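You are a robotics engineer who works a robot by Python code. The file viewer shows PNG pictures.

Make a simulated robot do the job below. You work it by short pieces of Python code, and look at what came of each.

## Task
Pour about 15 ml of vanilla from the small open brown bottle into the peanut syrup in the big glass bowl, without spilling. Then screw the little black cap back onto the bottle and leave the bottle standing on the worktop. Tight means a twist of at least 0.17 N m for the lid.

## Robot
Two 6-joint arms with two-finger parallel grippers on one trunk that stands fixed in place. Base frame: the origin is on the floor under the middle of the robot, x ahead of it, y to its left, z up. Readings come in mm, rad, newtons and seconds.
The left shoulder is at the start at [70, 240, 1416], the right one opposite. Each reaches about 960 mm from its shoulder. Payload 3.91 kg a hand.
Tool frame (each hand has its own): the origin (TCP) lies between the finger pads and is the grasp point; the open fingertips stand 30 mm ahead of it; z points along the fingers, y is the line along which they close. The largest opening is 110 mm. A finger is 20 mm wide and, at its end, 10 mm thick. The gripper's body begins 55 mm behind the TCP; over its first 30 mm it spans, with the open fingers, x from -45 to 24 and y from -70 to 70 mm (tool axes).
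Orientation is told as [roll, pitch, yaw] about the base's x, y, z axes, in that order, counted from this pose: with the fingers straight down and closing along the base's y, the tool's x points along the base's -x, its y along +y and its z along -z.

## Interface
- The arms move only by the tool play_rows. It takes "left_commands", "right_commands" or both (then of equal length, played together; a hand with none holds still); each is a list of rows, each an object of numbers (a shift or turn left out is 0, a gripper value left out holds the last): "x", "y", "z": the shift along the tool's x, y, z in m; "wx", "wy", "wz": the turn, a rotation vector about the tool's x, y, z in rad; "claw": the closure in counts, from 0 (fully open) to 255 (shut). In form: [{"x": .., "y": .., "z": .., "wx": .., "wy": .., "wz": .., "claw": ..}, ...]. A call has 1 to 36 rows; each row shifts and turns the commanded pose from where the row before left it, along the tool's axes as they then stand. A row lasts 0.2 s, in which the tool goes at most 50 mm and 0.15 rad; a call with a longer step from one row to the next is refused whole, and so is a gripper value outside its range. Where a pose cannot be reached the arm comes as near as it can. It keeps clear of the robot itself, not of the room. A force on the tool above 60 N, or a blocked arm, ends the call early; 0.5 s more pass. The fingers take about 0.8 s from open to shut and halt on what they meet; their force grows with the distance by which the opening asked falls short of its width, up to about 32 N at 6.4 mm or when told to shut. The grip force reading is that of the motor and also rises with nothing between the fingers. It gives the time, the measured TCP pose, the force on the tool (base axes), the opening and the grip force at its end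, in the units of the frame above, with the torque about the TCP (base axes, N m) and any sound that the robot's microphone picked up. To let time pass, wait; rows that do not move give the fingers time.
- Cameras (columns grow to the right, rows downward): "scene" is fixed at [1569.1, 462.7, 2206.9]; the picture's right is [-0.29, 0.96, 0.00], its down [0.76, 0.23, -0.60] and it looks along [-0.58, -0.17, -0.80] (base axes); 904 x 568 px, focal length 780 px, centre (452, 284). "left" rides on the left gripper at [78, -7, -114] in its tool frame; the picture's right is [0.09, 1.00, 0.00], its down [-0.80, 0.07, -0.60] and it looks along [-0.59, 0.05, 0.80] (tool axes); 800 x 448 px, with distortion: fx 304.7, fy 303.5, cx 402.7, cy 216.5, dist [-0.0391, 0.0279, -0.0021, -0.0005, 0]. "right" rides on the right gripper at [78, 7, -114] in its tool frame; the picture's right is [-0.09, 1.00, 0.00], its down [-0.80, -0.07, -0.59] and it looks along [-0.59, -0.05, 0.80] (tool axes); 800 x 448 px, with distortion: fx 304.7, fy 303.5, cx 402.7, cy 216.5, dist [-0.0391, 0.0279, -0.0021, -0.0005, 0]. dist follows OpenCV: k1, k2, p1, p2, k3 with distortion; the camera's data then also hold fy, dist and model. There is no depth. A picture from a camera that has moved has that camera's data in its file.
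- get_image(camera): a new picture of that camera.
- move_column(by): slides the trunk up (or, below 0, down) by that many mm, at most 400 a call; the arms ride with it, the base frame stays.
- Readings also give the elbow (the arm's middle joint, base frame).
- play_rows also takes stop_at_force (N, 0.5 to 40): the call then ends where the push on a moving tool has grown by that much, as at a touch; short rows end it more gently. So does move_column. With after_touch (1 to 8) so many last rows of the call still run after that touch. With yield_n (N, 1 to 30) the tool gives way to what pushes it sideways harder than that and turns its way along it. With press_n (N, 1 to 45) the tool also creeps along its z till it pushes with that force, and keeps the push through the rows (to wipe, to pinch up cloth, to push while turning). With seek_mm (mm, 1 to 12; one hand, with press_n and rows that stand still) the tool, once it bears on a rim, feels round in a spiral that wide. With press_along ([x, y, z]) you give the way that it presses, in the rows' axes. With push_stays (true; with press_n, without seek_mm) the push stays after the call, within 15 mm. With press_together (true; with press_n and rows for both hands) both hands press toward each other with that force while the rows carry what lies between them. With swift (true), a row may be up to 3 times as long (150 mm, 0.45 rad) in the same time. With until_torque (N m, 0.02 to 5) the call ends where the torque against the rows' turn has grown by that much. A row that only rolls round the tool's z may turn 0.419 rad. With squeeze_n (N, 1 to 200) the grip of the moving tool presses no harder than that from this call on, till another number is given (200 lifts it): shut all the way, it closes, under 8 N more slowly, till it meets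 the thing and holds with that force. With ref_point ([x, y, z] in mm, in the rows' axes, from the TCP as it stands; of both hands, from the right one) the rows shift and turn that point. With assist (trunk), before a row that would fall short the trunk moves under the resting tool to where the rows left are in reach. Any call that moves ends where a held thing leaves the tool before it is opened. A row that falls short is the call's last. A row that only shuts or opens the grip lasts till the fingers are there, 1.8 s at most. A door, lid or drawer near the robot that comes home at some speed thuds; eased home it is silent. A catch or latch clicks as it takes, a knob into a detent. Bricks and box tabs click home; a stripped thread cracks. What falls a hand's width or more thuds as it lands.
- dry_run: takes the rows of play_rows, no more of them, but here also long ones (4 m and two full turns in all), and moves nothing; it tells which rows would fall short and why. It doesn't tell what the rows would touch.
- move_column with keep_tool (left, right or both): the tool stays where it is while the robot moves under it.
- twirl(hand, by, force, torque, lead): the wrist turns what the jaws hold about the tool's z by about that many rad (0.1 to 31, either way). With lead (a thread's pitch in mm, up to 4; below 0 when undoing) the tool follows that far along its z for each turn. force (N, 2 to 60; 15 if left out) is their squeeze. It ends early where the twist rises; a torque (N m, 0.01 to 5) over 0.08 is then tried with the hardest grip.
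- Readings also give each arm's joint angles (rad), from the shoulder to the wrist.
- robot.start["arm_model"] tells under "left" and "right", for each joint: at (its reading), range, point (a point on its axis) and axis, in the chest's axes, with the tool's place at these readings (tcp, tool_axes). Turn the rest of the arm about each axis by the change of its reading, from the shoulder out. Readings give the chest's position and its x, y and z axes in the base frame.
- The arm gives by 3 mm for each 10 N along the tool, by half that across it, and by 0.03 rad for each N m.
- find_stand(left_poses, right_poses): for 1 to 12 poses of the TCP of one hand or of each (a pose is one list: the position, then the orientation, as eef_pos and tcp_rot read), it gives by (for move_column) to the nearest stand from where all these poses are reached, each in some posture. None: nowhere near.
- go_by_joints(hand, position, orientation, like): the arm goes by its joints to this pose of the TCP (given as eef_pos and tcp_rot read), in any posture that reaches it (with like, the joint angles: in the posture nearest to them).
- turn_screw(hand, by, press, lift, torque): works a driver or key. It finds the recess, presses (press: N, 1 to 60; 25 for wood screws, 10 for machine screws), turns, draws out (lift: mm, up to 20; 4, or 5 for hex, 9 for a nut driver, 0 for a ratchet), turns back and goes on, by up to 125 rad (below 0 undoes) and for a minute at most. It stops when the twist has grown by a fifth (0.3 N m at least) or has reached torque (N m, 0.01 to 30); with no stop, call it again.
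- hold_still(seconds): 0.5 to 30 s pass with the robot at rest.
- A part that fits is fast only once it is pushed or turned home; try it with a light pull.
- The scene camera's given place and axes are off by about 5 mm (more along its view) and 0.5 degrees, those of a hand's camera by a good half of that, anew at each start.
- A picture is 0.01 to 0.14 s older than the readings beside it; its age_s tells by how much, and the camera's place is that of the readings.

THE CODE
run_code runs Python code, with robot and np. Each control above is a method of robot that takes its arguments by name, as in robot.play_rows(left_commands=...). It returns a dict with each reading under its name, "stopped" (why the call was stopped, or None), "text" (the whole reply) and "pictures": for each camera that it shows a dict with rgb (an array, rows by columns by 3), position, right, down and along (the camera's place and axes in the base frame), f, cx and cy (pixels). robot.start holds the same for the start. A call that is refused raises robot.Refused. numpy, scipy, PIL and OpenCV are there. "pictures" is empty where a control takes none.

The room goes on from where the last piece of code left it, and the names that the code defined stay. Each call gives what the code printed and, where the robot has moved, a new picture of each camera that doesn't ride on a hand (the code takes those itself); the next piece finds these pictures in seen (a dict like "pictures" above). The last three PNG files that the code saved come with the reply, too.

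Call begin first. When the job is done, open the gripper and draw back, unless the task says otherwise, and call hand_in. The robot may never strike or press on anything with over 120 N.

Request:
begin()

```text
The code runs in /workdir/runs/start0.
clock: 0.0
left_eef_pos: [392.1, 405.6, 1348.3]
left_tcp_rot: [0.0, 0.002, 0.0]
left_ft_force: [-0.4, -0.4, -1.0]
left_ft_torque: [0.01, -0.01, 0.01]
left_grip_width: 109.9
left_gripper_force: 0.0
left_joint angles: [-0.003, 2.222, 0.0, 2.225, 2.112, -1.189, 0.55]
left_elbow: [92.0, 565.7, 1663.6]
right_eef_pos: [725.8, -238.3, 1102.9]
right_tcp_rot: [-0.001, -0.001, 0.001]
right_ft_force: [0.5, 0.0, -0.5]
right_ft_torque: [-0.04, -0.05, -0.02]
right_grip_width: 110.0
right_gripper_force: 0.0
right_joint angles: [0.838, 0.0, 0.0, 1.182, 0.0, -2.016, 0.0]
right_elbow: [387.0, -238.1, 1155.7]
trunk travel left (down, up): [-911.0, 29.0]
chest position: [4.4, 2.7, 1416.2]
chest axes: [[1.0, 0.0, -0.0029], [0.0, 1.0, -0.0011], [0.0029, 0.0011, 1.0]]
at 0 s; pictures: scene
```

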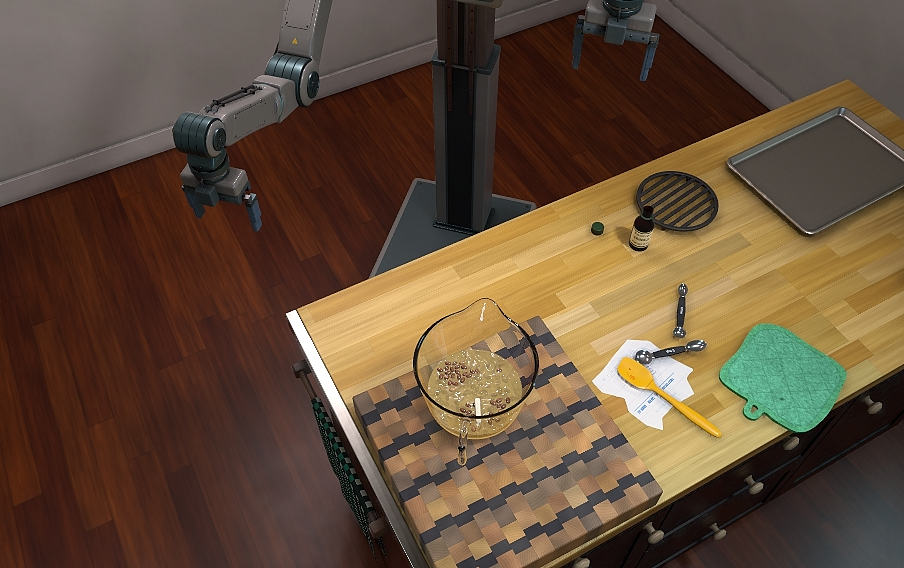

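```python
import numpy as np, cv2, json
from PIL import Image
print({k:v for k,v in robot.start.items() if k not in('pictures','text')})
for c in ['left','right','scene']:
    r=robot.get_image(camera=c)
    p=r['pictures'][c]
    print(c,{k:v for k,v in p.items() if k!='rgb'})
    if c=='scene':
        Image.fromarray(p['rgb']).crop((540,150,780,390)).resize((960,960),Image.LANCZOS).save('s.png')
    else: Image.fromarray(p['rgb']).save(c+'.png')
```

```text
{'stopped': None, 'clock': 0.0, 'left_eef_pos': [392.1, 405.6, 1348.3], 'left_tcp_rot': [0.0, 0.002, 0.0], 'left_ft_force': [-0.4, -0.4, -1.0], 'left_ft_torque': [0.01, -0.01, 0.01], 'left_grip_width': 109.9, 'left_gripper_force': 0.0, 'left_joint angles': [-0.003, 2.222, 0.0, 2.225, 2.112, -1.189, 0.55], 'left_elbow': [92.0, 565.7, 1663.6], 'right_eef_pos': [725.8, -238.3, 1102.9], 'right_tcp_rot': [-0.001, -0.001, 0.001], 'right_ft_force': [0.5, 0.0, -0.5], 'right_ft_torque': [-0.04, -0.05, -0.02], 'right_grip_width': 110.0, 'right_gripper_force': 0.0, 'right_joint angles': [0.838, 0.0, 0.0, 1.182, 0.0, -2.016, 0.0], 'right_elbow': [387.0, -238.1, 1155.7], 'trunk travel left (down, up)': [-911.0, 29.0], 'chest position': [4.4, 2.7, 1416.2], 'chest axes': [[1.0, 0.0, -0.0029], [0.0, 1.0, -0.0011], [0.0029, 0.0011, 1.0]], 'arm_model': {'left': {'at': [-0.00297, 2.22233, 0.0, 2.22564, 2.11255, -1.18822, 0.54943], 'range': [[-1.15192, 2.96706], [-0.40143, 2.56563], [0.0, 0.0], [0.03491, 2.51327], [-2.86234, 2.86234], [-2.00713, 2.00713], [-3.00197, 3.00197]], 'point': [[65.9, 164.2, 1.1], [65.9, 238.4, 1.1], [65.9, 336.2, 75.8], [85.9, 564.2, 250.1], [189.4, 521.1, 217.1], [383.6, 402.6, 126.6], [383.8, 402.6, 71.6]], 'axis': [[0.0, -1.0, -0.0011], [1.0, 0.0, 0.0], [0.0, 0.0, 0.0], [0.0, 0.6072, -0.7945], [-0.7931,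 0.4839, 0.3698], [-0.5219, -0.853, -0.003], [-0.0047, -0.0006, 1.0]], 'slides': [False, False, False, False, False, False, False], 'tcp': [384.5, 402.7, -63.4], 'tool_axes': [[-1.0, -0.0003, -0.0047], [-0.0003, 1.0, 0.0006], [0.0047, 0.0006, -1.0]]}, 'right': {'at': [0.83828, 0.00017, 0.0, 1.18176, 0.00017, -2.01655, -0.00017], 'range': [[-1.15192, 2.96706], [-0.40143, 2.56563], [0.0, 0.0], [0.03491, 2.51327], [-2.86234, 2.86234], [-2.00713, 2.00713], [-3.00197, 3.00197]], 'point': [[65.9, -167.4, 0.7], [65.9, -241.6, 0.6], [157.6, -241.5, -81.4], [384.8, -241.4, -257.8], [497.2, -241.4, -225.5], [717.4, -241.5, -118.5], [717.7, -241.5, -173.5]], 'axis': [[0.0, -1.0, -0.0011], [-0.6666, 0.0008, -0.7454], [0.0, 0.0, 0.0], [-0.0002, -1.0, -0.001], [0.8996, -0.0006, 0.4368], [-0.0001, -1.0, -0.001], [0.0063, 0.001, -1.0]], 'slides': [False, False, False, False, False, False, False], 'tcp': [718.6, -241.3, -308.5], 'tool_axes': [[-1.0, -0.0001, -0.0063], [-0.0001, 1.0, 0.001], [0.0063, 0.001, -1.0]]}}}
left {'position': array([ 313.8,  399.7, 1461.4]), 'right': array([-0.0878,  0.9961, -0.0024]), 'down': array([0.8013, 0.0721, 0.5938]), 'along': array([ 0.5917,  0.0502, -0.8045]), 'f': 304.7, 'cx': 402.7, 'cy': 216.5, 'fy': 303.5, 'dist': array([-0.0391,  0.0279, -0.0021, -0.0005,  0.    ]), 'model': 'radial', 'age_s': 0.021}
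right {'position': array([ 646.3, -230.7, 1216. ]), 'right': array([ 8.800e-02,  9.961e-01, -5.000e-04]), 'down': array([ 0.8011, -0.0705,  0.5945]), 'along': array([ 0.5921, -0.0527, -0.8042]), 'f': 304.7, 'cx': 402.7, 'cy': 216.5, 'fy': 303.5, 'dist': array([-0.0391,  0.0279, -0.0021, -0.0005,  0.    ]), 'model': 'radial', 'age_s': 0.035}
scene {'position': array([1569.1,  462.7, 2206.9]), 'right': array([-0.2896,  0.9571,  0.    ]), 'down': array([ 0.7632,  0.2309, -0.6035]), 'along': array([-0.5777, -0.1748, -0.7973]), 'f': 780.3, 'cx': 452.0, 'cy': 284.0, 'age_s': 0.07}
at 0 s; pictures: left.png, right.png, s.png
```

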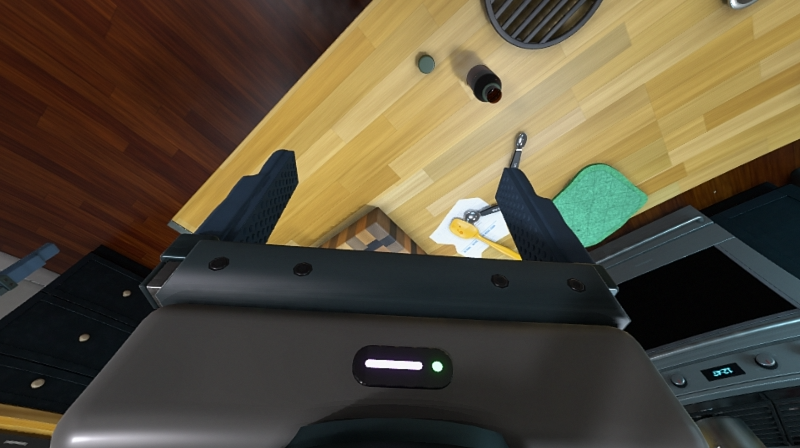

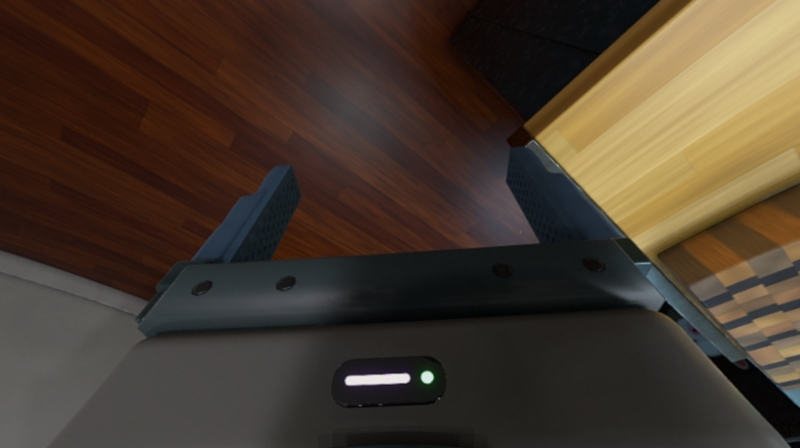

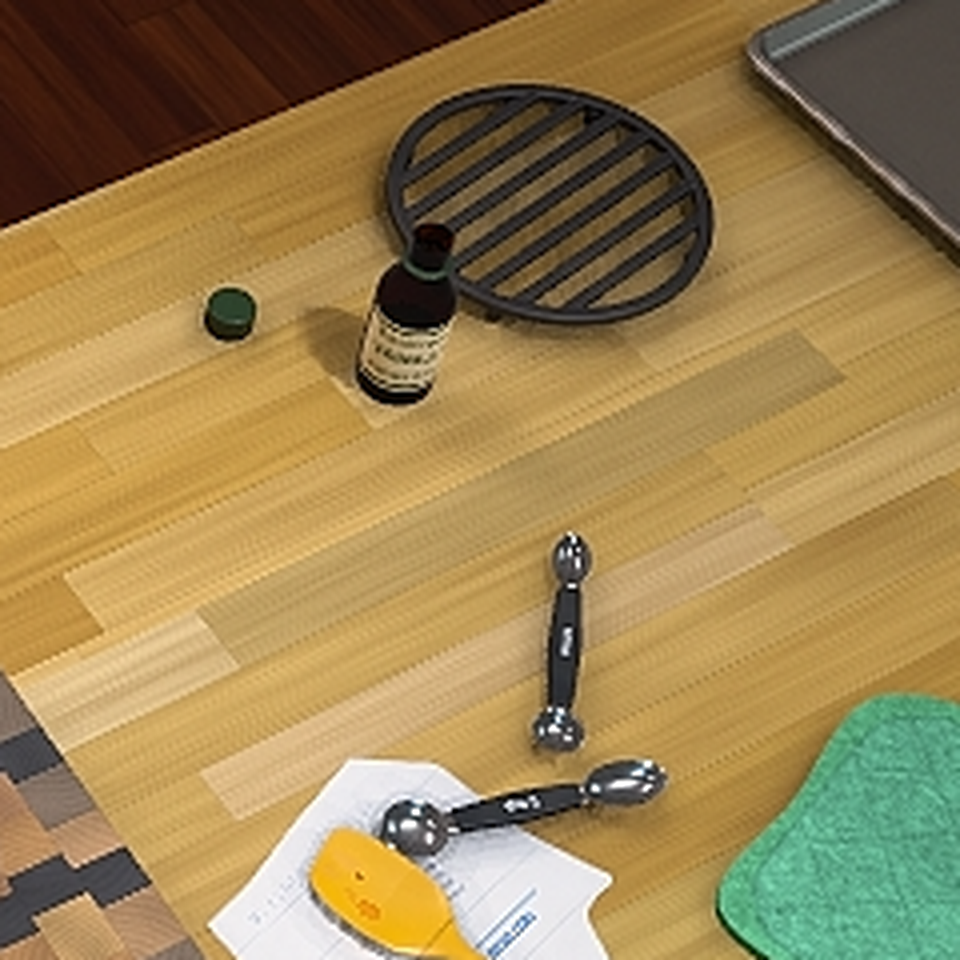

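```python
from scipy.spatial.transform import Rotation as Rot
R0=np.array([[-1,0,0],[0,1,0],[0,0,-1.]])
def rpy2R(r): return Rot.from_euler('xyz',r).as_matrix()@R0
def R2rpy(R): return Rot.from_matrix(R@R0.T).as_euler('xyz')
def ray(p,uv):
    uv=np.array(uv,float)
    if 'dist' in p:
        K=np.array([[p['f'],0,p['cx']],[0,p['fy'],p['cy']],[0,0,1]])
        x,y=cv2.undistortPoints(uv.reshape(1,1,2),K,np.array(p['dist'])).ravel()
    else: x,y=(uv[0]-p['cx'])/p['f'],(uv[1]-p['cy'])/p['f']
    d=np.array(p['along'])+x*np.array(p['right'])+y*np.array(p['down'])
    return np.array(p['position'],float),d/np.linalg.norm(d)
def proj(p,X):
    X=np.atleast_2d(X)-np.array(p['position'])
    c=np.stack([X@p['right'],X@p['down'],X@p['along']],1)
    if 'dist' in p:
        K=np.array([[p['f'],0,p['cx']],[0,p['fy'],p['cy']],[0,0,1]])
        return cv2.projectPoints(c,np.zeros(3),np.zeros(3),K,np.array(p['dist']))[0].reshape(-1,2)
    return c[:,:2]/c[:,2:]*p['f']+[p['cx'],p['cy']]
def tri(*obs):
    A=np.zeros((3,3));b=np.zeros(3);L=[]
    for p,uv in obs:
        o,d=ray(p,uv);M=np.eye(3)-np.outer(d,d);A+=M;b+=M@o;L.append((M,o))
    X=np.linalg.solve(A,b)
    return X.round(1),[round(float(np.linalg.norm(M@(X-o))),1) for M,o in L]
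def onz(p,uv,z):
    o,d=ray(p,uv);return (o+d*(z-o[2])/d[2]).round(1)
def pic(c): return robot.get_image(camera=c)['pictures'][c]
def save(p,name,box=None,s=1):
    im=Image.fromarray(p['rgb'] if isinstance(p,dict) else p)
    if box: im=im.crop(box)
    if s!=1: im=im.resize((int(im.width*s),int(im.height*s)),Image.LANCZOS)
    im.save(name)
S0=pic('scene');L0=pic('left')
print('cap',tri((S0,(597.7,226.5)),(L0,(426,64))))
print('mouth',tri((S0,(648,209.5)),(L0,(493.5,95.5))))
print('spoon',tri((S0,(682.5,289)),(L0,(521,139))))
print('corner',tri((S0,(287,313)),(L0,(168,224))))
print('board',tri((S0,(539,316)),(L0,(378,208))))
save(L0,'l.png',(380,20,560,160),5)
save(S0,'s.png',(380,270,600,490),4)
```

```text
cap (array([400.8, 441.9, 928.8]), [1.5, 1.5])
mouth (array([ 415.5,  532.6, 1027.3]), [0.4, 0.4])
spoon (array([512.4, 637.9, 920.7]), [0.5, 0.5])
corner (array([ 796.3, -118.3,  904.9]), [4.3, 4.3])
board (array([678.7, 375.8, 942. ]), [3.3, 3.3])
at 0 s; pictures: l.png, s.png
```

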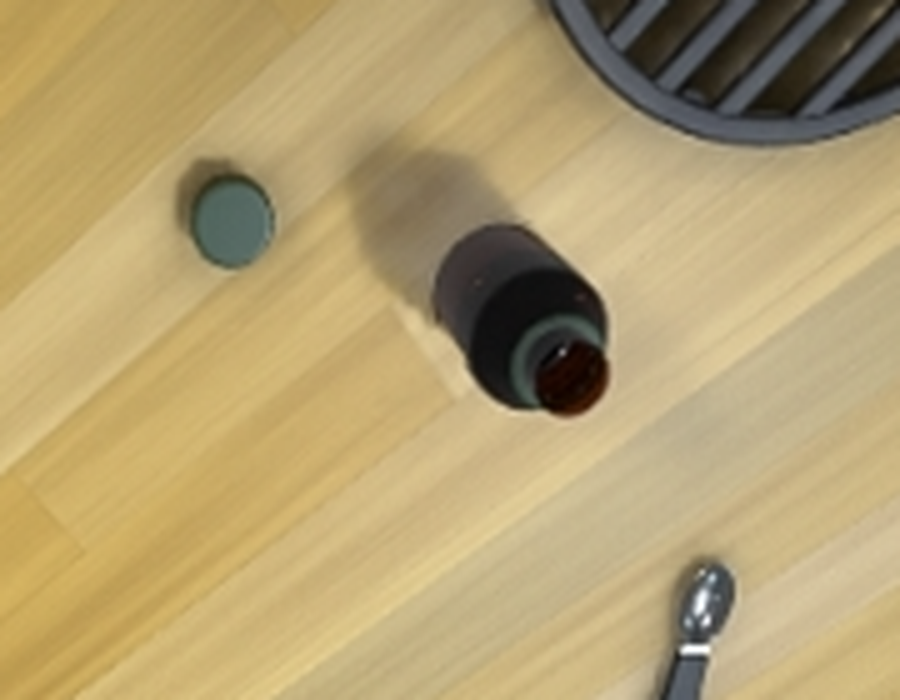

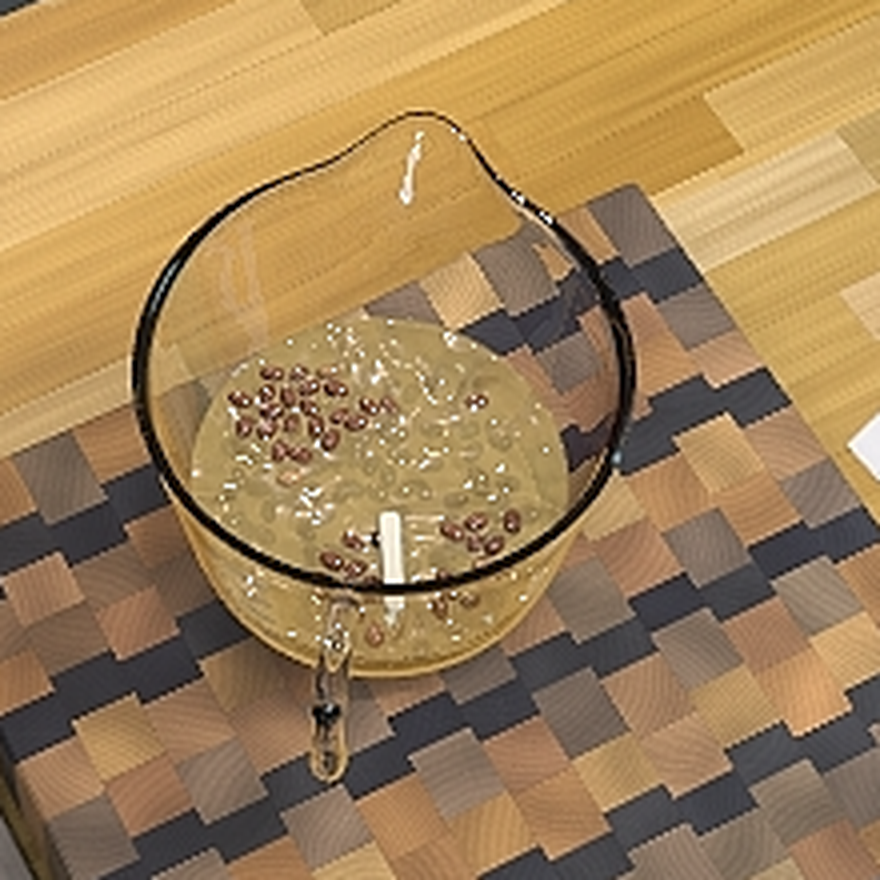

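```python
ST={}
def upd(r):
    for k,v in r.items():
        if k not in('pictures','text'): ST[k]=v
    return r
upd(robot.start)
def pose(h): return np.array(ST[h+'_eef_pos'],float),rpy2R(ST[h+'_tcp_rot'])
def rows_between(p0,Ra,p1,Rb,step=30,astep=0.1,nmin=1,ease=False):
    rv=Rot.from_matrix(Ra.T@Rb).as_rotvec()
    n=max(nmin,int(np.ceil(np.linalg.norm(p1-p0)/step)),int(np.ceil(np.linalg.norm(rv)/astep)))
    if ease and n>=3:
        w=np.ones(n+2);w[0]=w[-1]=.3;w[1]=w[-2]=.7
    else: w=np.ones(n)
    w=w/w.sum();rows=[];Rc=Ra.copy()
    for a in w:
        d=Rc.T@(p1-p0)*a/1000;v=rv*a
        rows.append(dict(x=d[0],y=d[1],z=d[2],wx=v[0],wy=v[1],wz=v[2]))
        Rc=Rc@Rot.from_rotvec(v).as_matrix()
    return [{k:float(v) for k,v in r.items()} for r in rows]
def show(h):
    print(h,'t',ST['clock'],'pos',ST[h+'_eef_pos'],'rot',ST[h+'_tcp_rot'],'F',ST[h+'_ft_force'],'T',ST[h+'_ft_torque'],'w',ST[h+'_grip_width'],'gf',ST[h+'_gripper_force'],'q',ST[h+'_joint angles'],'stop',ST['stopped'])
def play(h,rows,**kw):
    r=None
    for i in range(0,len(rows),36):
        r=upd(robot.play_rows(**{h+'_commands':rows[i:i+36]},**kw))
        if r['stopped']: print('STOPPED',r['stopped']);break
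    return r
def move(h,p=None,R=None,step=30,astep=0.1,ease=True,quiet=False,**kw):
    p0,Ra=pose(h)
    p=p0 if p is None else np.array(p,float);R=Ra if R is None else R
    r=play(h,rows_between(p0,Ra,p,R,step,astep,ease=ease),**kw)
    if not quiet: show(h)
    return r
def dry(h,p,R):
    p0,Ra=pose(h)
    r=robot.dry_run(**{h+'_commands':rows_between(p0,Ra,np.array(p,float),R,50,0.15)[:36]})
    print(r['text'])
for i in range(3):
    r=upd(robot.hold_still(seconds=10))
    print(r['left_ft_force'],r['left_ft_torque'],r['right_ft_force'],r['right_ft_torque'])
print(r['text'])
for n,uv in dict(e0=(300,308),e1=(560,199),e2=(848,80),triv=(678,201),bot=(639,245)).items(): print(n,onz(S0,uv,912))
for z in (1060,1080,1100): print(z,[onz(S0,uv,z) for uv in [(414,365),(538,362),(476,417),(485,298)]])
print(onz(S0,(475,410),945))
import time
```

```text
[-0.4, -0.3, 0.8] [-0.04, 0.04, 0.0] [-0.3, 0.4, -0.2] [-0.02, -0.01, -0.02]
[-0.8, 0.1, -0.6] [0.02, 0.01, -0.03] [-0.3, -0.3, -1.0] [0.0, -0.03, -0.01]
[-0.3, 0.2, 0.4] [0.0, -0.01, 0.0] [0.3, -0.3, -0.5] [-0.03, -0.01, 0.0]
clock: 30.0
left_eef_pos: [391.9, 405.7, 1348.4]
left_tcp_rot: [0.0, 0.002, 0.0]
left_ft_force: [-0.3, 0.2, 0.4]
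left_mean force: [-0.04, 0.07, -0.07]
left_ft_torque: [0.0, -0.01, 0.0]
left_grip_width: 109.9
left_gripper_force: 0.0
left_joint angles: [-0.002, 2.22, 0.0, 2.225, 2.114, -1.19, 0.548]
left_elbow: [88.6, 564.9, 1660.4]
right_eef_pos: [725.5, -238.8, 1102.7]
right_tcp_rot: [-0.001, -0.001, 0.001]
right_ft_force: [0.3, -0.3, -0.5]
right_mean force: [-0.03, -0.03, -0.01]
right_ft_torque: [-0.03, -0.01, 0.0]
right_grip_width: 110.0
right_gripper_force: 0.1
right_joint angles: [0.838, 0.0, 0.0, 1.182, 0.0, -2.018, 0.0]
right_elbow: [387.0, -238.1, 1155.7]
trunk travel left (down, up): [-911.0, 29.0]
chest position: [4.4, 2.7, 1416.2]
chest axes: [[1.0, 0.0, -0.0029], [0.0, 1.0, -0.0011], [0.0029, 0.0011, 1.0]]
e0 [779.  -99.4 912. ]
e1 [328.4 343.3 912. ]
e2 [-302.2  970.   912. ]
triv [257.2 600.2 912. ]
bot [412.4 535.3 912. ]
1060 [array([ 923.1,  199.4, 1060. ]), array([ 855.9,  400.9, 1060. ]), array([ 987.4,  327.6, 1060. ]), array([ 751.3,  277.9, 1060. ])]
1080 [array([ 934.4,  204. , 1080. ]), array([ 868.3,  402. , 1080. ]), array([ 997.6,  330. , 1080. ]), array([ 765.5,  281.2, 1080. ])]
1100 [array([ 945.6,  208.6, 1100. ]), array([ 880.8,  403. , 1100. ]), array([1007.7,  332.3, 1100. ]), array([ 779.8,  284.4, 1100. ])]
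[916.1 308.5 945. ]
at 30 s; pictures: scene
```

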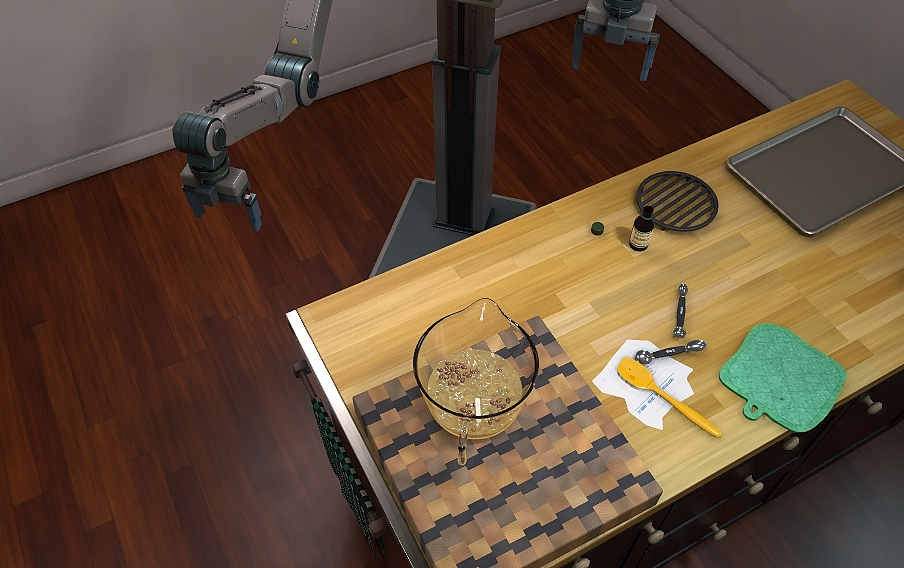

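```python
for i in range(8):
    r=upd(robot.hold_still(seconds=30))
    print(r['clock'],r['left_mean force'],r['right_mean force'])
```

```text
60.0 [-0.02, -0.01, 0.04] [-0.02, 0.0, 0.01]
90.0 [-0.01, 0.03, -0.02] [0.05, -0.04, 0.04]
120.0 [-0.03, 0.01, 0.0] [0.05, -0.05, 0.04]
150.0 [-0.01, 0.01, 0.0] [0.01, 0.05, 0.04]
180.0 [-0.02, -0.01, 0.04] [0.04, 0.03, 0.03]
210.0 [-0.03, 0.01, -0.01] [0.02, 0.02, 0.06]
240.0 [-0.01, 0.01, -0.06] [0.03, 0.01, -0.03]
270.0 [-0.02, 0.02, 0.0] [-0.04, 0.0, 0.0]
at 270 s; pictures: scene
```

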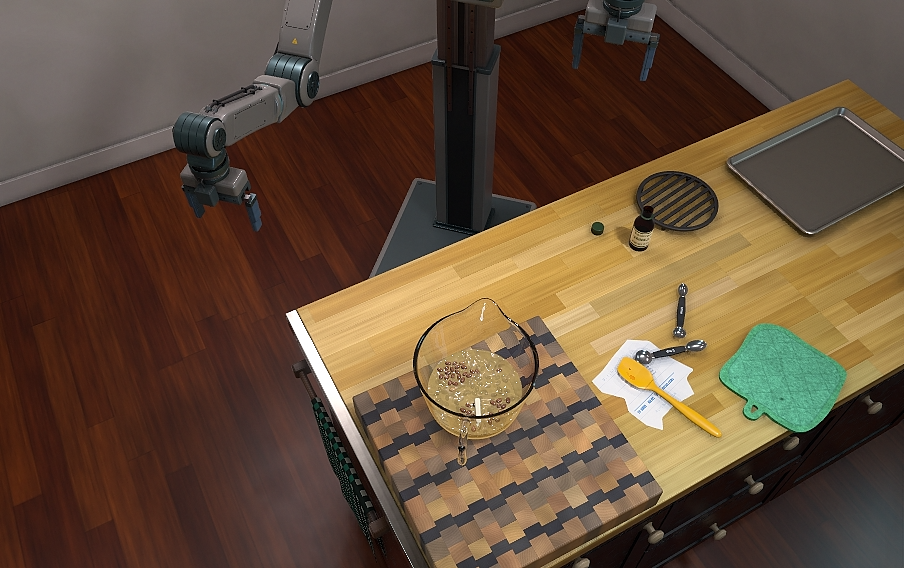

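```python
from scipy.optimize import least_squares
AM=robot.start['arm_model']
def fk(h,q,chest=None,full=False):
    m=AM[h];T=np.eye(4);pts=[]
    for i in range(7):
        pts.append(T[:3,:3]@np.array(m['point'][i])+T[:3,3])
        if i==2: continue
        a=np.array(m['axis'][i]);a/=np.linalg.norm(a);p=np.array(m['point'][i])
        Ri=Rot.from_rotvec(a*(q[i]-m['at'][i])).as_matrix();Ti=np.eye(4);Ti[:3,:3]=Ri;Ti[:3,3]=p-Ri@p;T=T@Ti
    C=np.array(ST['chest axes']).T;c=np.array(ST['chest position'] if chest is None else chest)
    P=c+C@(T[:3,:3]@np.array(m['tcp'])+T[:3,3]);R=C@T[:3,:3]@np.array(m['tool_axes']).T
    if full: return P,R,[c+C@x for x in pts]
    return P,R
idx=[0,1,3,4,5,6]
def ik(h,p,R,q0,chest=None):
    rg=np.array(AM[h]['range'])[idx]
    def f(x):
        q=np.zeros(7);q[idx]=x;P,Rr=fk(h,q,chest)
        return np.r_[P-p,200*Rot.from_matrix(Rr.T@R).as_rotvec()]
    s=least_squares(f,np.clip(np.array(q0)[idx],rg[:,0]+1e-3,rg[:,1]-1e-3),bounds=(rg[:,0],rg[:,1]),max_nfev=60)
    q=np.zeros(7);q[idx]=s.x;return q,np.linalg.norm(s.fun)
def allik(h,p,R,chest=None,n=25):
    rg=np.array(AM[h]['range']);out=[];rs=np.random.RandomState(0)
    for i in range(n):
        q,e=ik(h,np.array(p,float),R,rs.uniform(rg[:,0],rg[:,1]),chest)
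        if e<2 and not any(np.abs(q-o).max()<.05 for o in out): out.append(q)
    return out
def side(yaw,pitch):
    y,t=np.radians([yaw,pitch])
    z=np.array([np.cos(t)*np.cos(y),np.cos(t)*np.sin(y),-np.sin(t)]);x=np.array([np.sin(t)*np.cos(y),np.sin(t)*np.sin(y),np.cos(t)])
    return np.stack([x,np.cross(z,x),z],1)
print(fk('left',ST['left_joint angles']))
for yaw in (10,30,45):
  for pit in (15,25):
    R=side(yaw,pit)
    for back in (0,110):
        p=np.array([415,533,962])-back*R[:,2]
        print(yaw,pit,back,[(q.round(2).tolist(),fk('left',q,full=True)[2][3].round().tolist()) for q in allik('left',p,R,n=12)])
```

```text
(array([ 388.56127484,  405.28943325, 1351.28281951]), array([[-1.00001485e+00,  7.93722544e-05,  9.37875641e-04],
       [ 7.05055802e-05,  9.99996186e-01, -3.04818634e-03],
       [-9.37925074e-04, -3.04668552e-03, -1.00001095e+00]]))
10 15 0 [([-0.64, 0.86, 0.0, 1.81, -1.3, -0.41, -0.96], [-75.0, 551.0, 1190.0]), ([-0.64, 0.86, 0.0, 1.81, 1.84, 0.41, 2.18], [-75.0, 551.0, 1190.0])]
10 15 110 [([-1.04, 1.05, 0.0, 2.0, -1.41, -0.76, -0.74], [-96.0, 597.0, 1297.0]), ([-1.04, 1.05, 0.0, 2.0, 1.73, 0.76, 2.4], [-96.0, 597.0, 1297.0])]
10 25 0 [([-0.67, 0.95, 0.0, 1.88, 2.39, 0.41, 1.76], [-61.0, 576.0, 1218.0]), ([-0.67, 0.95, 0.0, 1.88, -0.75, -0.41, -1.39], [-61.0, 576.0, 1218.0])]
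10 25 110 []
30 15 0 [([-0.55, 0.67, 0.0, 1.88, 2.22, 0.69, 1.72], [-79.0, 497.0, 1133.0]), ([-0.55, 0.67, 0.0, 1.88, -0.92, -0.69, -1.42], [-79.0, 497.0, 1133.0])]
30 15 110 [([-0.81, 0.66, 0.0, 2.11, 2.07, 0.83, 1.81], [-152.0, 491.0, 1179.0]), ([-0.81, 0.66, 0.0, 2.11, -1.07, -0.83, -1.34], [-152.0, 491.0, 1179.0])]
30 25 0 [([-0.55, 0.76, 0.0, 1.94, 2.58, 0.75, 1.5], [-68.0, 524.0, 1153.0]), ([-0.55, 0.76, 0.0, 1.94, -0.56, -0.75, -1.64], [-68.0, 524.0, 1153.0])]
30 25 110 [([-0.85, 0.85, 0.0, 2.22, 2.44, 0.95, 1.68], [-118.0, 550.0, 1223.0]), ([-0.84, 0.85, 0.0, 2.22, -0.71, -0.95, -1.46], [-118.0, 550.0, 1223.0])]
45 15 0 [([-0.45, 0.54, 0.0, 1.88, 2.26, 0.93, 1.59], [-64.0, 450.0, 1090.0]), ([-0.44, 0.54, 0.0, 1.88, -0.88, -0.93, -1.55], [-63.0, 450.0, 1090.0])]
45 15 110 [([-0.64, 0.38, 0.0, 2.13, 2.12, 0.97, 1.53], [-140.0, 392.0, 1098.0]), ([-0.64, 0.38, 0.0, 2.13, -1.03, -0.97, -1.62], [-140.0, 392.0, 1098.0])]
45 25 0 [([-0.44, 0.61, 0.0, 1.95, 2.56, 1.0, 1.44], [-56.0, 477.0, 1105.0]), ([-0.44, 0.61, 0.0, 1.95, -0.58, -1.0, -1.7], [-56.0, 477.0, 1105.0])]
45 25 110 [([-0.62, 0.51, 0.0, 2.24, 2.45, 1.13, 1.38], [-122.0, 442.0, 1115.0]), ([-0.62, 0.51, 0.0, 2.24, -0.69, -1.13, -1.76], [-122.0, 442.0, 1115.0])]
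at 270 s; pictures: none, as the robot has not moved
```

```python
def simpath(h,q,wps,chest=None,n=8,verbose=True):
    p0,Ra=fk(h,q,chest)
    for p1,Rb in wps:
        p1=np.array(p1,float);rv=Rot.from_matrix(Ra.T@Rb).as_rotvec();me=0;mj=0
        for t in np.linspace(0,1,n+1)[1:]:
            qn,e=ik(h,p0+(p1-p0)*t,Ra@Rot.from_rotvec(rv*t).as_matrix(),q,chest);me=max(me,e);mj=max(mj,np.abs(qn-q).max());q=qn
        if verbose: print(p1.round(),q.round(2),'err',round(me,1),'jump',round(mj,2),'elbow',fk(h,q,chest,True)[2][3].round())
        p0,Ra=p1,Rb
    return q
def rz(a): return Rot.from_euler('z',a,degrees=True).as_matrix()
def rax(ax,a): return Rot.from_rotvec(np.array(ax,float)/np.linalg.norm(ax)*np.radians(a)).as_matrix()
for q0 in ([-0.55,0.76,0,1.94,2.58,0.75,1.5],[-0.55,0.76,0,1.94,-0.56,-0.75,-1.64]):
  for yaw in (0,15):
    for sg in (1,-1):
        print('branch',q0[4],'yaw',yaw,'sg',sg)
        Rb=side(yaw,22);ax=rz(yaw)@[1,0,0]
        simpath('left',np.array(q0),[([430,533,1100],side(30,22)),([650,400,1210],Rb),([890,305,1200],Rb),([890,305,1200],rax(ax,sg*55)@Rb),([890,305,1200],rax(ax,sg*105)@Rb)])
```

```text
branch 2.58 yaw 0 sg 1
[ 430.  533. 1100.] [-0.74  1.37  0.    2.22  2.74  1.13  1.92] err 0.0 jump 0.15 elbow [  30.  643. 1343.]
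[ 650.  400. 1210.] [0.24 0.26 0.   2.   2.86 0.99 0.37] err 81.2 jump 0.24 elbow [ 182.  348. 1037.]
[ 890.  305. 1200.] [0.79 0.02 0.   1.16 2.86 0.74 0.21] err 77.1 jump 0.14 elbow [ 377.  251. 1144.]
[ 890.  305. 1200.] [ 0.77  0.01  0.    1.16  2.62  0.65 -0.49] err 35.7 jump 0.11 elbow [ 369.  245. 1135.]
[ 890.  305. 1200.] [ 0.73 -0.01  0.    1.06  1.84  0.39 -0.58] err 0.0 jump 0.12 elbow [ 358.  238. 1124.]
branch 2.58 yaw 0 sg -1
[ 430.  533. 1100.] [-0.74  1.37  0.    2.22  2.74  1.13  1.92] err 0.0 jump 0.15 elbow [  30.  643. 1343.]
[ 650.  400. 1210.] [0.24 0.26 0.   2.   2.86 0.99 0.37] err 81.2 jump 0.24 elbow [ 182.  348. 1037.]
[ 890.  305. 1200.] [0.79 0.02 0.   1.16 2.86 0.74 0.21] err 77.1 jump 0.14 elbow [ 377.  251. 1144.]
[ 890.  305. 1200.] [0.73 0.04 0.   1.12 2.86 0.38 1.22] err 95.3 jump 0.14 elbow [ 359.  256. 1126.]
[ 890.  305. 1200.] [ 0.79  0.19  0.    0.81  2.11 -0.52  3.  ] err 98.1 jump 1.25 elbow [ 371.  320. 1149.]
branch 2.58 yaw 15 sg 1
[ 430.  533. 1100.] [-0.74  1.37  0.    2.22  2.74  1.13  1.92] err 0.0 jump 0.15 elbow [  30.  643. 1343.]
[ 650.  400. 1210.] [0.29 0.26 0.   2.   2.86 1.15 0.41] err 38.3 jump 0.31 elbow [ 204.  346. 1043.]
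[ 890.  305. 1200.] [0.81 0.03 0.   1.16 2.85 0.82 0.31] err 33.3 jump 0.14 elbow [ 381.  254. 1149.]
[ 890.  305. 1200.] [ 0.83 -0.06  0.    1.04  2.19  0.8  -0.11] err 0.0 jump 0.09 elbow [ 385.  215. 1155.]
[ 890.  305. 1200.] [ 0.81 -0.07  0.    0.91  1.55  0.68 -0.36] err 0.0 jump 0.08 elbow [ 379.  211. 1148.]
branch 2.58 yaw 15 sg -1
[ 430.  533. 1100.] [-0.74  1.37  0.    2.22  2.74  1.13  1.92] err 0.0 jump 0.15 elbow [  30.  643. 1343.]
[ 650.  400. 1210.] [0.29 0.26 0.   2.   2.86 1.15 0.41] err 38.3 jump 0.31 elbow [ 204.  346. 1043.]
[ 890.  305. 1200.] [0.81 0.03 0.   1.16 2.85 0.82 0.31] err 33.3 jump 0.14 elbow [ 381.  254. 1149.]
[ 890.  305. 1200.] [0.74 0.04 0.   1.16 2.86 0.5  1.25] err 47.3 jump 0.13 elbow [ 361.  258. 1128.]
[ 890.  305. 1200.] [0.7  0.08 0.   1.05 2.86 0.01 2.18] err 50.1 jump 0.12 elbow [ 349.  276. 1117.]
branch -0.56 yaw 0 sg 1
[ 430.  533. 1100.] [-0.74  1.37  0.    2.22 -0.4  -1.13 -1.22] err 0.0 jump 0.15 elbow [  30.  643. 1343.]
[ 650.  400. 1210.] [ 0.25  0.6   0.    1.99  0.41 -1.01 -2.87] err 0.0 jump 0.24 elbow [ 174.  473. 1094.]
[ 890.  305. 1200.] [ 0.79  0.08  0.    1.18 -0.04 -0.78 -3.  ] err 26.5 jump 0.14 elbow [ 375.  272. 1144.]
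[ 890.  305. 1200.] [ 0.79 -0.03  0.    0.98 -1.13 -0.49 -3.  ] err 49.7 jump 0.14 elbow [ 375.  230. 1142.]
[ 890.  305. 1200.] [ 0.75  0.    0.    0.91 -1.98 -0.37 -3.  ] err 47.7 jump 0.11 elbow [ 366.  243. 1132.]
branch -0.56 yaw 0 sg -1
[ 430.  533. 1100.] [-0.74  1.37  0.    2.22 -0.4  -1.13 -1.22] err 0.0 jump 0.15 elbow [  30.  643. 1343.]
[ 650.  400. 1210.] [ 0.25  0.6   0.    1.99  0.41 -1.01 -2.87] err 0.0 jump 0.24 elbow [ 174.  473. 1094.]
[ 890.  305. 1200.] [ 0.79  0.08  0.    1.18 -0.04 -0.78 -3.  ] err 26.5 jump 0.14 elbow [ 375.  272. 1144.]
[ 890.  305. 1200.] [ 0.78  0.21  0.    1.1   0.84 -0.68 -2.81] err 18.2 jump 0.14 elbow [ 368.  326. 1147.]
[ 890.  305. 1200.] [ 0.75  0.21  0.    0.98  1.61 -0.49 -2.71] err 0.0 jump 0.11 elbow [ 359.  328. 1138.]
branch -0.56 yaw 15 sg 1
[ 430.  533. 1100.] [-0.74  1.37  0.    2.22 -0.4  -1.13 -1.22] err 0.0 jump 0.15 elbow [  30.  643. 1343.]
[ 650.  400. 1210.] [ 0.29  0.43  0.    2.02  0.04 -1.17 -2.73] err 0.0 jump 0.31 elbow [ 197.  412. 1066.]
[ 890.  305. 1200.] [ 0.81  0.03  0.    1.16 -0.29 -0.82 -2.83] err 0.0 jump 0.14 elbow [ 381.  254. 1149.]
[ 890.  305. 1200.] [ 0.85 -0.08  0.    0.93 -1.17 -0.77 -3.  ] err 23.5 jump 0.13 elbow [ 391.  209. 1163.]
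[ 890.  305. 1200.] [ 0.89 -0.07  0.    0.66 -2.   -0.74 -3.  ] err 37.2 jump 0.11 elbow [ 400.  214. 1174.]
branch -0.56 yaw 15 sg -1
[ 430.  533. 1100.] [-0.74  1.37  0.    2.22 -0.4  -1.13 -1.22] err 0.0 jump 0.15 elbow [  30.  643. 1343.]
[ 650.  400. 1210.] [ 0.29  0.43  0.    2.02  0.04 -1.17 -2.73] err 0.0 jump 0.31 elbow [ 197.  412. 1066.]
[ 890.  305. 1200.] [ 0.81  0.03  0.    1.16 -0.29 -0.82 -2.83] err 0.0 jump 0.14 elbow [ 381.  254. 1149.]
[ 890.  305. 1200.] [ 0.75  0.13  0.    1.18  0.3  -0.59 -2.34] err 0.0 jump 0.08 elbow [ 361.  295. 1133.]
[ 890.  305. 1200.] [ 0.7   0.14  0.    1.09  1.06 -0.22 -2.25] err 0.0 jump 0.16 elbow [ 348.  300. 1120.]
at 270 s; pictures: none, as the robot has not moved
```

```python
for yaw in (30,35,40):
    Rb=side(yaw,20);ax=rz(yaw)@[1,0,0]
    print(yaw)
    simpath('left',np.array([-0.55,0.76,0,1.94,2.58,0.75,1.5]),[([415,533,962],Rb),([450,520,1080],Rb),([560,470,1150],Rb),([650,420,1210],Rb),([770,360,1210],Rb),([890,315,1200],Rb),([890,315,1200],rax(ax,55)@Rb),([890,315,1200],rax(ax,110)@Rb)])
R=side(35,20)
print(allik('left',np.array([415,533,1010])-110*R[:,2],R))
```

```text
30
[415. 533. 962.] [-0.55  0.72  0.    1.91  2.4   0.72  1.6 ] err 0.0 jump 0.02 elbow [ -75.  510. 1143.]
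[ 450.  520. 1080.] [-0.52  0.99  0.    2.16  2.72  1.    1.52] err 0.0 jump 0.04 elbow [ -24.  584. 1212.]
[ 560.  470. 1150.] [-0.02  0.58  0.    2.11  2.86  1.13  0.87] err 7.8 jump 0.1 elbow [  84.  466. 1074.]
[ 650.  420. 1210.] [0.32 0.32 0.   1.98 2.86 1.24 0.54] err 7.9 jump 0.05 elbow [ 213.  370. 1054.]
[ 770.  360. 1210.] [0.57 0.07 0.   1.61 2.65 1.08 0.48] err 0.0 jump 0.05 elbow [ 309.  270. 1084.]
[ 890.  315. 1200.] [ 0.85 -0.03  0.    1.08  2.45  0.88  0.68] err 0.0 jump 0.08 elbow [ 390.  231. 1160.]
[ 890.  315. 1200.] [ 0.92 -0.09  0.    0.86  1.91  0.96  0.18] err 0.0 jump 0.07 elbow [ 406.  203. 1184.]
[ 890.  315. 1200.] [ 0.92 -0.1   0.    0.69  1.39  0.93 -0.29] err 0.0 jump 0.07 elbow [ 407.  201. 1185.]
35
[415. 533. 962.] [-0.52  0.67  0.    1.92  2.42  0.8   1.56] err 0.0 jump 0.02 elbow [ -72.  495. 1127.]
[ 450.  520. 1080.] [-0.46  0.9   0.    2.16  2.72  1.08  1.44] err 0.0 jump 0.04 elbow [ -25.  562. 1179.]
[ 560.  470. 1150.] [0.02 0.55 0.   2.11 2.84 1.2  0.86] err 0.0 jump 0.08 elbow [  97.  454. 1067.]
[ 650.  420. 1210.] [0.34 0.27 0.   1.97 2.75 1.27 0.56] err 0.0 jump 0.05 elbow [ 223.  349. 1051.]
[ 770.  360. 1210.] [0.59 0.04 0.   1.58 2.54 1.11 0.56] err 0.0 jump 0.05 elbow [ 316.  257. 1088.]
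[ 890.  315. 1200.] [ 0.87 -0.05  0.    1.03  2.33  0.92  0.79] err 0.0 jump 0.08 elbow [ 397.  222. 1168.]
[ 890.  315. 1200.] [ 0.96 -0.11  0.    0.76  1.84  1.04  0.27] err 0.0 jump 0.07 elbow [ 417.  198. 1201.]
[ 890.  315. 1200.] [ 0.99 -0.11  0.    0.55  1.36  1.04 -0.23] err 0.0 jump 0.07 elbow [ 421.  197. 1208.]
40
[415. 533. 962.] [-0.48  0.62  0.    1.92  2.42  0.88  1.53] err 0.0 jump 0.02 elbow [ -67.  479. 1112.]
[ 450.  520. 1080.] [-0.4   0.81  0.    2.16  2.7   1.16  1.38] err 0.0 jump 0.04 elbow [ -22.  539. 1150.]
[ 560.  470. 1150.] [0.05 0.48 0.   2.09 2.75 1.27 0.85] err 0.0 jump 0.08 elbow [ 109.  430. 1054.]
[ 650.  420. 1210.] [0.37 0.22 0.   1.94 2.64 1.31 0.59] err 0.0 jump 0.04 elbow [ 232.  329. 1050.]
[ 770.  360. 1210.] [0.61 0.01 0.   1.54 2.43 1.15 0.63] err 0.0 jump 0.06 elbow [ 322.  245. 1093.]
[ 890.  315. 1200.] [ 0.9  -0.06  0.    0.97  2.23  0.97  0.89] err 0.0 jump 0.09 elbow [ 404.  215. 1178.]
[ 890.  315. 1200.] [ 1.02 -0.12  0.    0.64  1.78  1.11  0.37] err 0.0 jump 0.07 elbow [ 429.  194. 1222.]
[ 890.  315. 1200.] [ 1.09 -0.12  0.    0.34  1.33  1.16 -0.13] err 0.0 jump 0.08 elbow [ 441.  194. 1247.]
[array([-0.81195134,  0.79888426,  0.        ,  2.31193479,  2.38528463,
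        1.08691438,  1.63337   ]), array([-0.81171122,  0.79939918,  0.        ,  2.31201421, -0.75593201,
       -1.08710832, -1.5080989 ])]
at 270 s; pictures: none, as the robot has not moved
```

```python
move('left',[385,490,1130],R0)
L1=pic('left');save(L1,'l1.png')
print(proj(L1,[[415.5,532.6,1027.3],[400.8,441.9,928.8]]))
save(L1,'l2.png',(280,0,600,200),3.5)
```

```text
left t 272.2 pos [391.6, 445.6, 1240.0] rot [0.0, 0.002, 0.0] F [-0.1, 0.2, -1.3] T [0.05, -0.02, 0.0] w 109.9 gf 0.1 q [0.089, 1.513, 0.0, 2.229, 1.58, -1.674, 0.661] stop None
[[479.51056487 121.10322286]
 [398.2886273   78.39558913]]
at 272 s; pictures: scene, l1.png, l2.png
```

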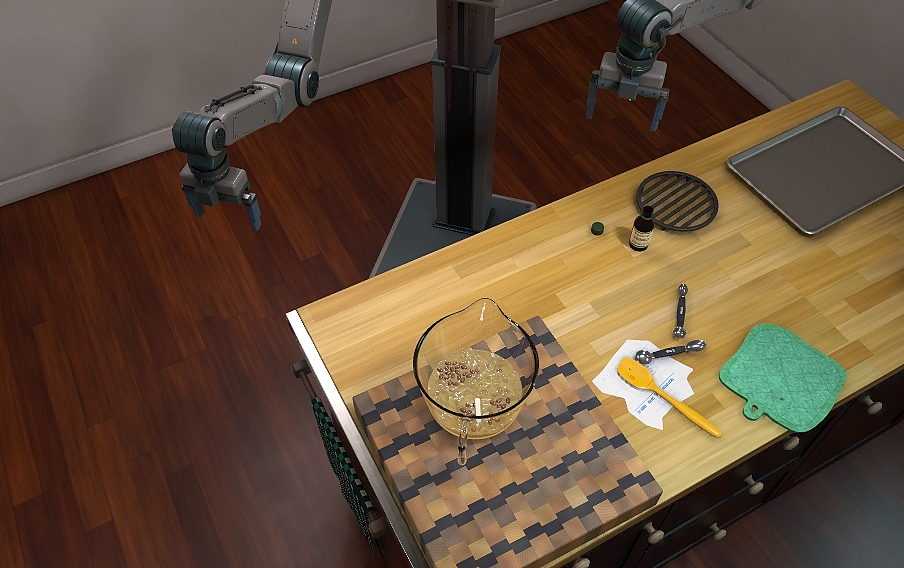

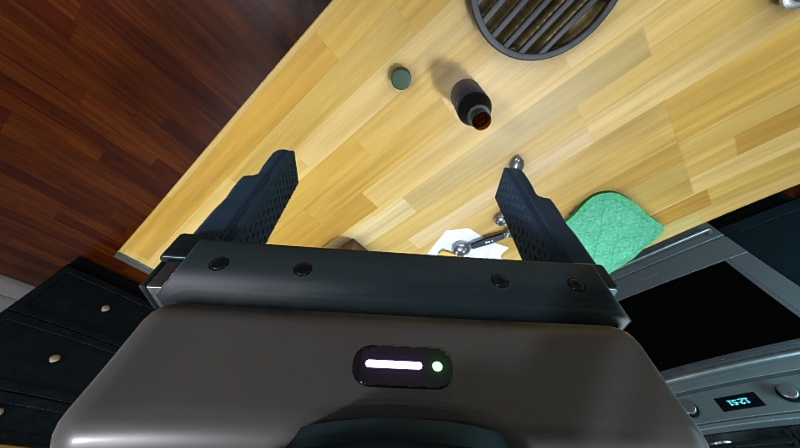

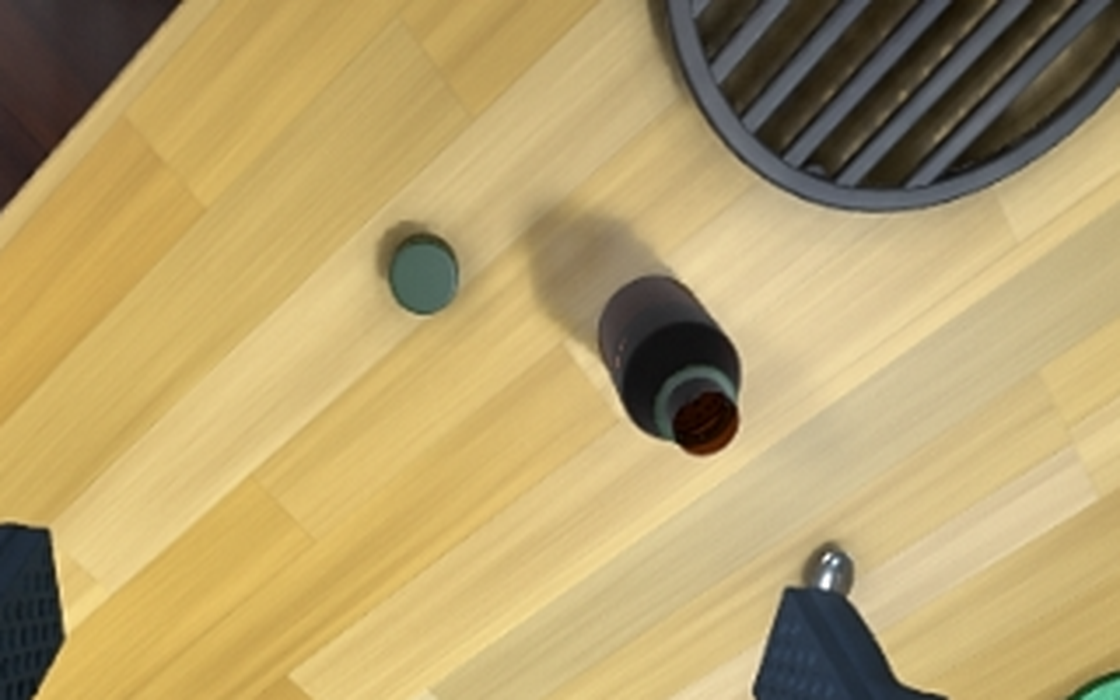

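```python
print({k:v for k,v in ST.items() if k!='arm_model'})
r=upd(robot.hold_still(seconds=1));show('left')
dry('left',[385,490,1130],R0)
print(allik('left',[385,490,1130],R0))
```

```text
{'stopped': None, 'clock': 272.2, 'left_eef_pos': [391.6, 445.6, 1240.0], 'left_tcp_rot': [0.0, 0.002, 0.0], 'left_ft_force': [-0.1, 0.2, -1.3], 'left_ft_torque': [0.05, -0.02, 0.0], 'left_grip_width': 109.9, 'left_gripper_force': 0.1, 'left_joint angles': [0.089, 1.513, 0.0, 2.229, 1.58, -1.674, 0.661], 'left_elbow': [92.4, 650.1, 1392.6], 'right_eef_pos': [725.4, -238.8, 1102.9], 'right_tcp_rot': [-0.001, -0.001, 0.001], 'right_ft_force': [0.8, 0.3, -0.2], 'right_ft_torque': [0.03, 0.01, 0.02], 'right_grip_width': 110.0, 'right_gripper_force': 0.2, 'right_joint angles': [0.838, 0.0, 0.0, 1.182, 0.0, -2.018, 0.0], 'right_elbow': [387.0, -238.1, 1155.7], 'trunk travel left (down, up)': [-911.0, 29.0], 'chest position': [4.2, 2.5, 1416.0], 'chest axes': [[1.0, -0.0001, -0.0028], [0.0001, 1.0, -0.001], [0.0028, 0.001, 1.0]], 'left_mean force': [-0.02, 0.02, 0.0], 'right_mean force': [-0.04, 0.0, 0.0], 'left hand out of reach, approached as far as the arm can': "row 6 (row 6: the arm can't take that pose from this posture; short by 30.0 mm and 0.0 rad)", "left joints allow a turn about the tool's z of": [3.665, -2.269]}
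left t 273.2 pos [391.7, 446.1, 1239.7] rot [-0.002, 0.002, 0.0] F [-0.7, -0.3, 0.3] T [0.01, 0.01, 0.03] w 109.9 gf 0.1 q [0.089, 1.513, 0.0, 2.229, 1.581, -1.674, 0.661] stop None
left hand would fall short: row 1, 2, 3 (row 1: the arm can't take that pose from this posture; short by 30.0 mm and 0.0 rad; the last pose is in reach with the trunk moved by -250.0 mm; with assist the robot looks for a place from which the rows are in reach)
[]
at 273 s; pictures: scene
```

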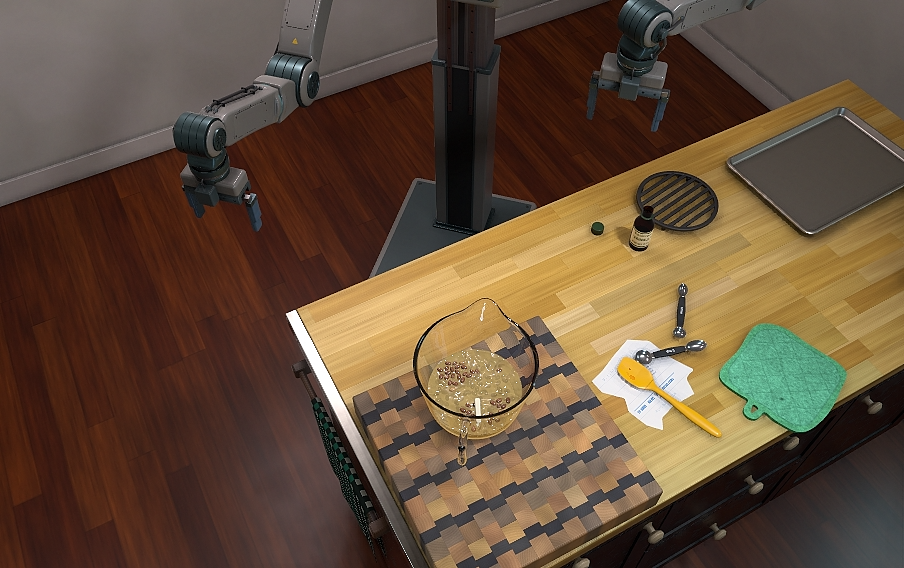

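```python
def play(h,rows,**kw):
    r=None
    for i in range(0,len(rows),36):
        r=upd(robot.play_rows(**{h+'_commands':rows[i:i+36]},**kw))
        for k in r:
            if 'reach' in k or 'sound' in k or 'heard' in k: print('!!',k,r[k])
        if r['stopped']: print('STOPPED',r['stopped']);break
    return r
for dz in (0,-100,-200,-300,-400,-500):
    ch=np.array([4.4,2.7,1416+dz]);print('dz',dz)
    for nm,h,p,R in [('capL','left',[401,442,940],R0),('topL','left',[415,533,1045],R0),('sideR','right',[415,533,960],side(60,15)),('capR','right',[401,442,940],R0)]:
        print('  ',nm,[(q.round(2).tolist(),fk(h,q,ch,True)[2][3].round().tolist()) for q in allik(h,p,R,ch,n=10)])
```

```text
dz 0
   capL [([-0.14, 0.7, 0.0, 1.9, -2.44, 1.69, -2.93], [47.0, 505.0, 1103.0]), ([-0.14, 0.7, 0.0, 1.9, 0.7, -1.69, 0.21], [47.0, 505.0, 1103.0])]
   topL [([-0.16, 1.16, 0.0, 1.88, -2.0, 1.54, -2.85], [65.0, 618.0, 1253.0]), ([-0.16, 1.16, 0.0, 1.88, 1.14, -1.54, 0.29], [65.0, 618.0, 1253.0]), ([-0.81, 1.98, 0.0, 1.88, -1.52, 0.68, -2.68], [202.0, 618.0, 1513.0])]
   sideR []
   capR []
dz -100
   capL [([-0.09, 0.91, 0.0, 2.07, -2.21, 1.79, -2.74], [68.0, 564.0, 1063.0]), ([-0.09, 0.91, 0.0, 2.07, 0.93, -1.79, 0.4], [68.0, 564.0, 1063.0]), ([-0.94, 2.23, 0.0, 2.07, -1.72, 0.49, -2.21], [286.0, 564.0, 1449.0])]
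   topL []
   sideR []
   capR []
dz -200
   capL [([0.03, 1.13, 0.0, 2.17, -1.93, 1.84, -2.58], [95.0, 611.0, 1041.0]), ([-0.54, 2.02, 0.0, 2.17, -1.55, 0.89, -2.42], [178.0, 611.0, 1358.0]), ([0.03, 1.13, 0.0, 2.17, 1.21, -1.84, 0.56], [95.0, 611.0, 1040.0])]
   topL []
   sideR []
   capR []
dz -300
   capL [([-0.18, 1.92, 0.0, 2.2, -1.39, 1.22, -2.51], [116.0, 626.0, 1252.0]), ([0.27, 1.22, 0.0, 2.2, -1.7, 1.99, -2.49], [127.0, 626.0, 986.0]), ([-0.18, 1.92, 0.0, 2.2, 1.75, -1.22, 0.63], [116.0, 626.0, 1252.0]), ([0.27, 1.22, 0.0, 2.2, 1.45, -1.99, 0.65], [127.0, 626.0, 985.0])]
   topL [([0.21, 1.72, 0.0, 1.95, -1.35, 1.71, -2.76], [77.0, 647.0, 1181.0]), ([0.21, 1.72, 0.0, 1.95, 1.79, -1.71, 0.38], [77.0, 647.0, 1181.0]), ([0.43, 1.45, 0.0, 1.95, 1.63, -2.01, 0.42], [109.0, 648.0, 1080.0]), ([0.43, 1.45, 0.0, 1.95, -1.51, 2.01, -2.72], [109.0, 648.0, 1080.0])]
   sideR []
   capR []
dz -400
   capL [([0.01, 2.07, 0.0, 2.15, -1.14, 1.31, -2.62], [88.0, 601.0, 1214.0]), ([0.01, 2.07, 0.0, 2.15, 2.01, -1.31, 0.52], [88.0, 601.0, 1214.0])]
   topL [([0.15, 2.09, 0.0, 1.83, -1.04, 1.58, -2.91], [61.0, 598.0, 1220.0]), ([0.15, 2.09, 0.0, 1.83, 2.11, -1.58, 0.23], [61.0, 598.0, 1220.0])]
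   sideR []
   capR []
dz -500
   capL [([0.11, 2.29, 0.0, 2.03, -0.86, 1.37, -2.79], [61.0, 548.0, 1189.0]), ([0.11, 2.29, 0.0, 2.03, 2.28, -1.37, 0.35], [62.0, 549.0, 1189.0])]
   topL [([0.12, 2.33, 0.0, 1.65, 2.33, -1.64, 0.06], [56.0, 540.0, 1198.0])]
   sideR []
   capR []
at 273 s; pictures: none, as the robot has not moved
```

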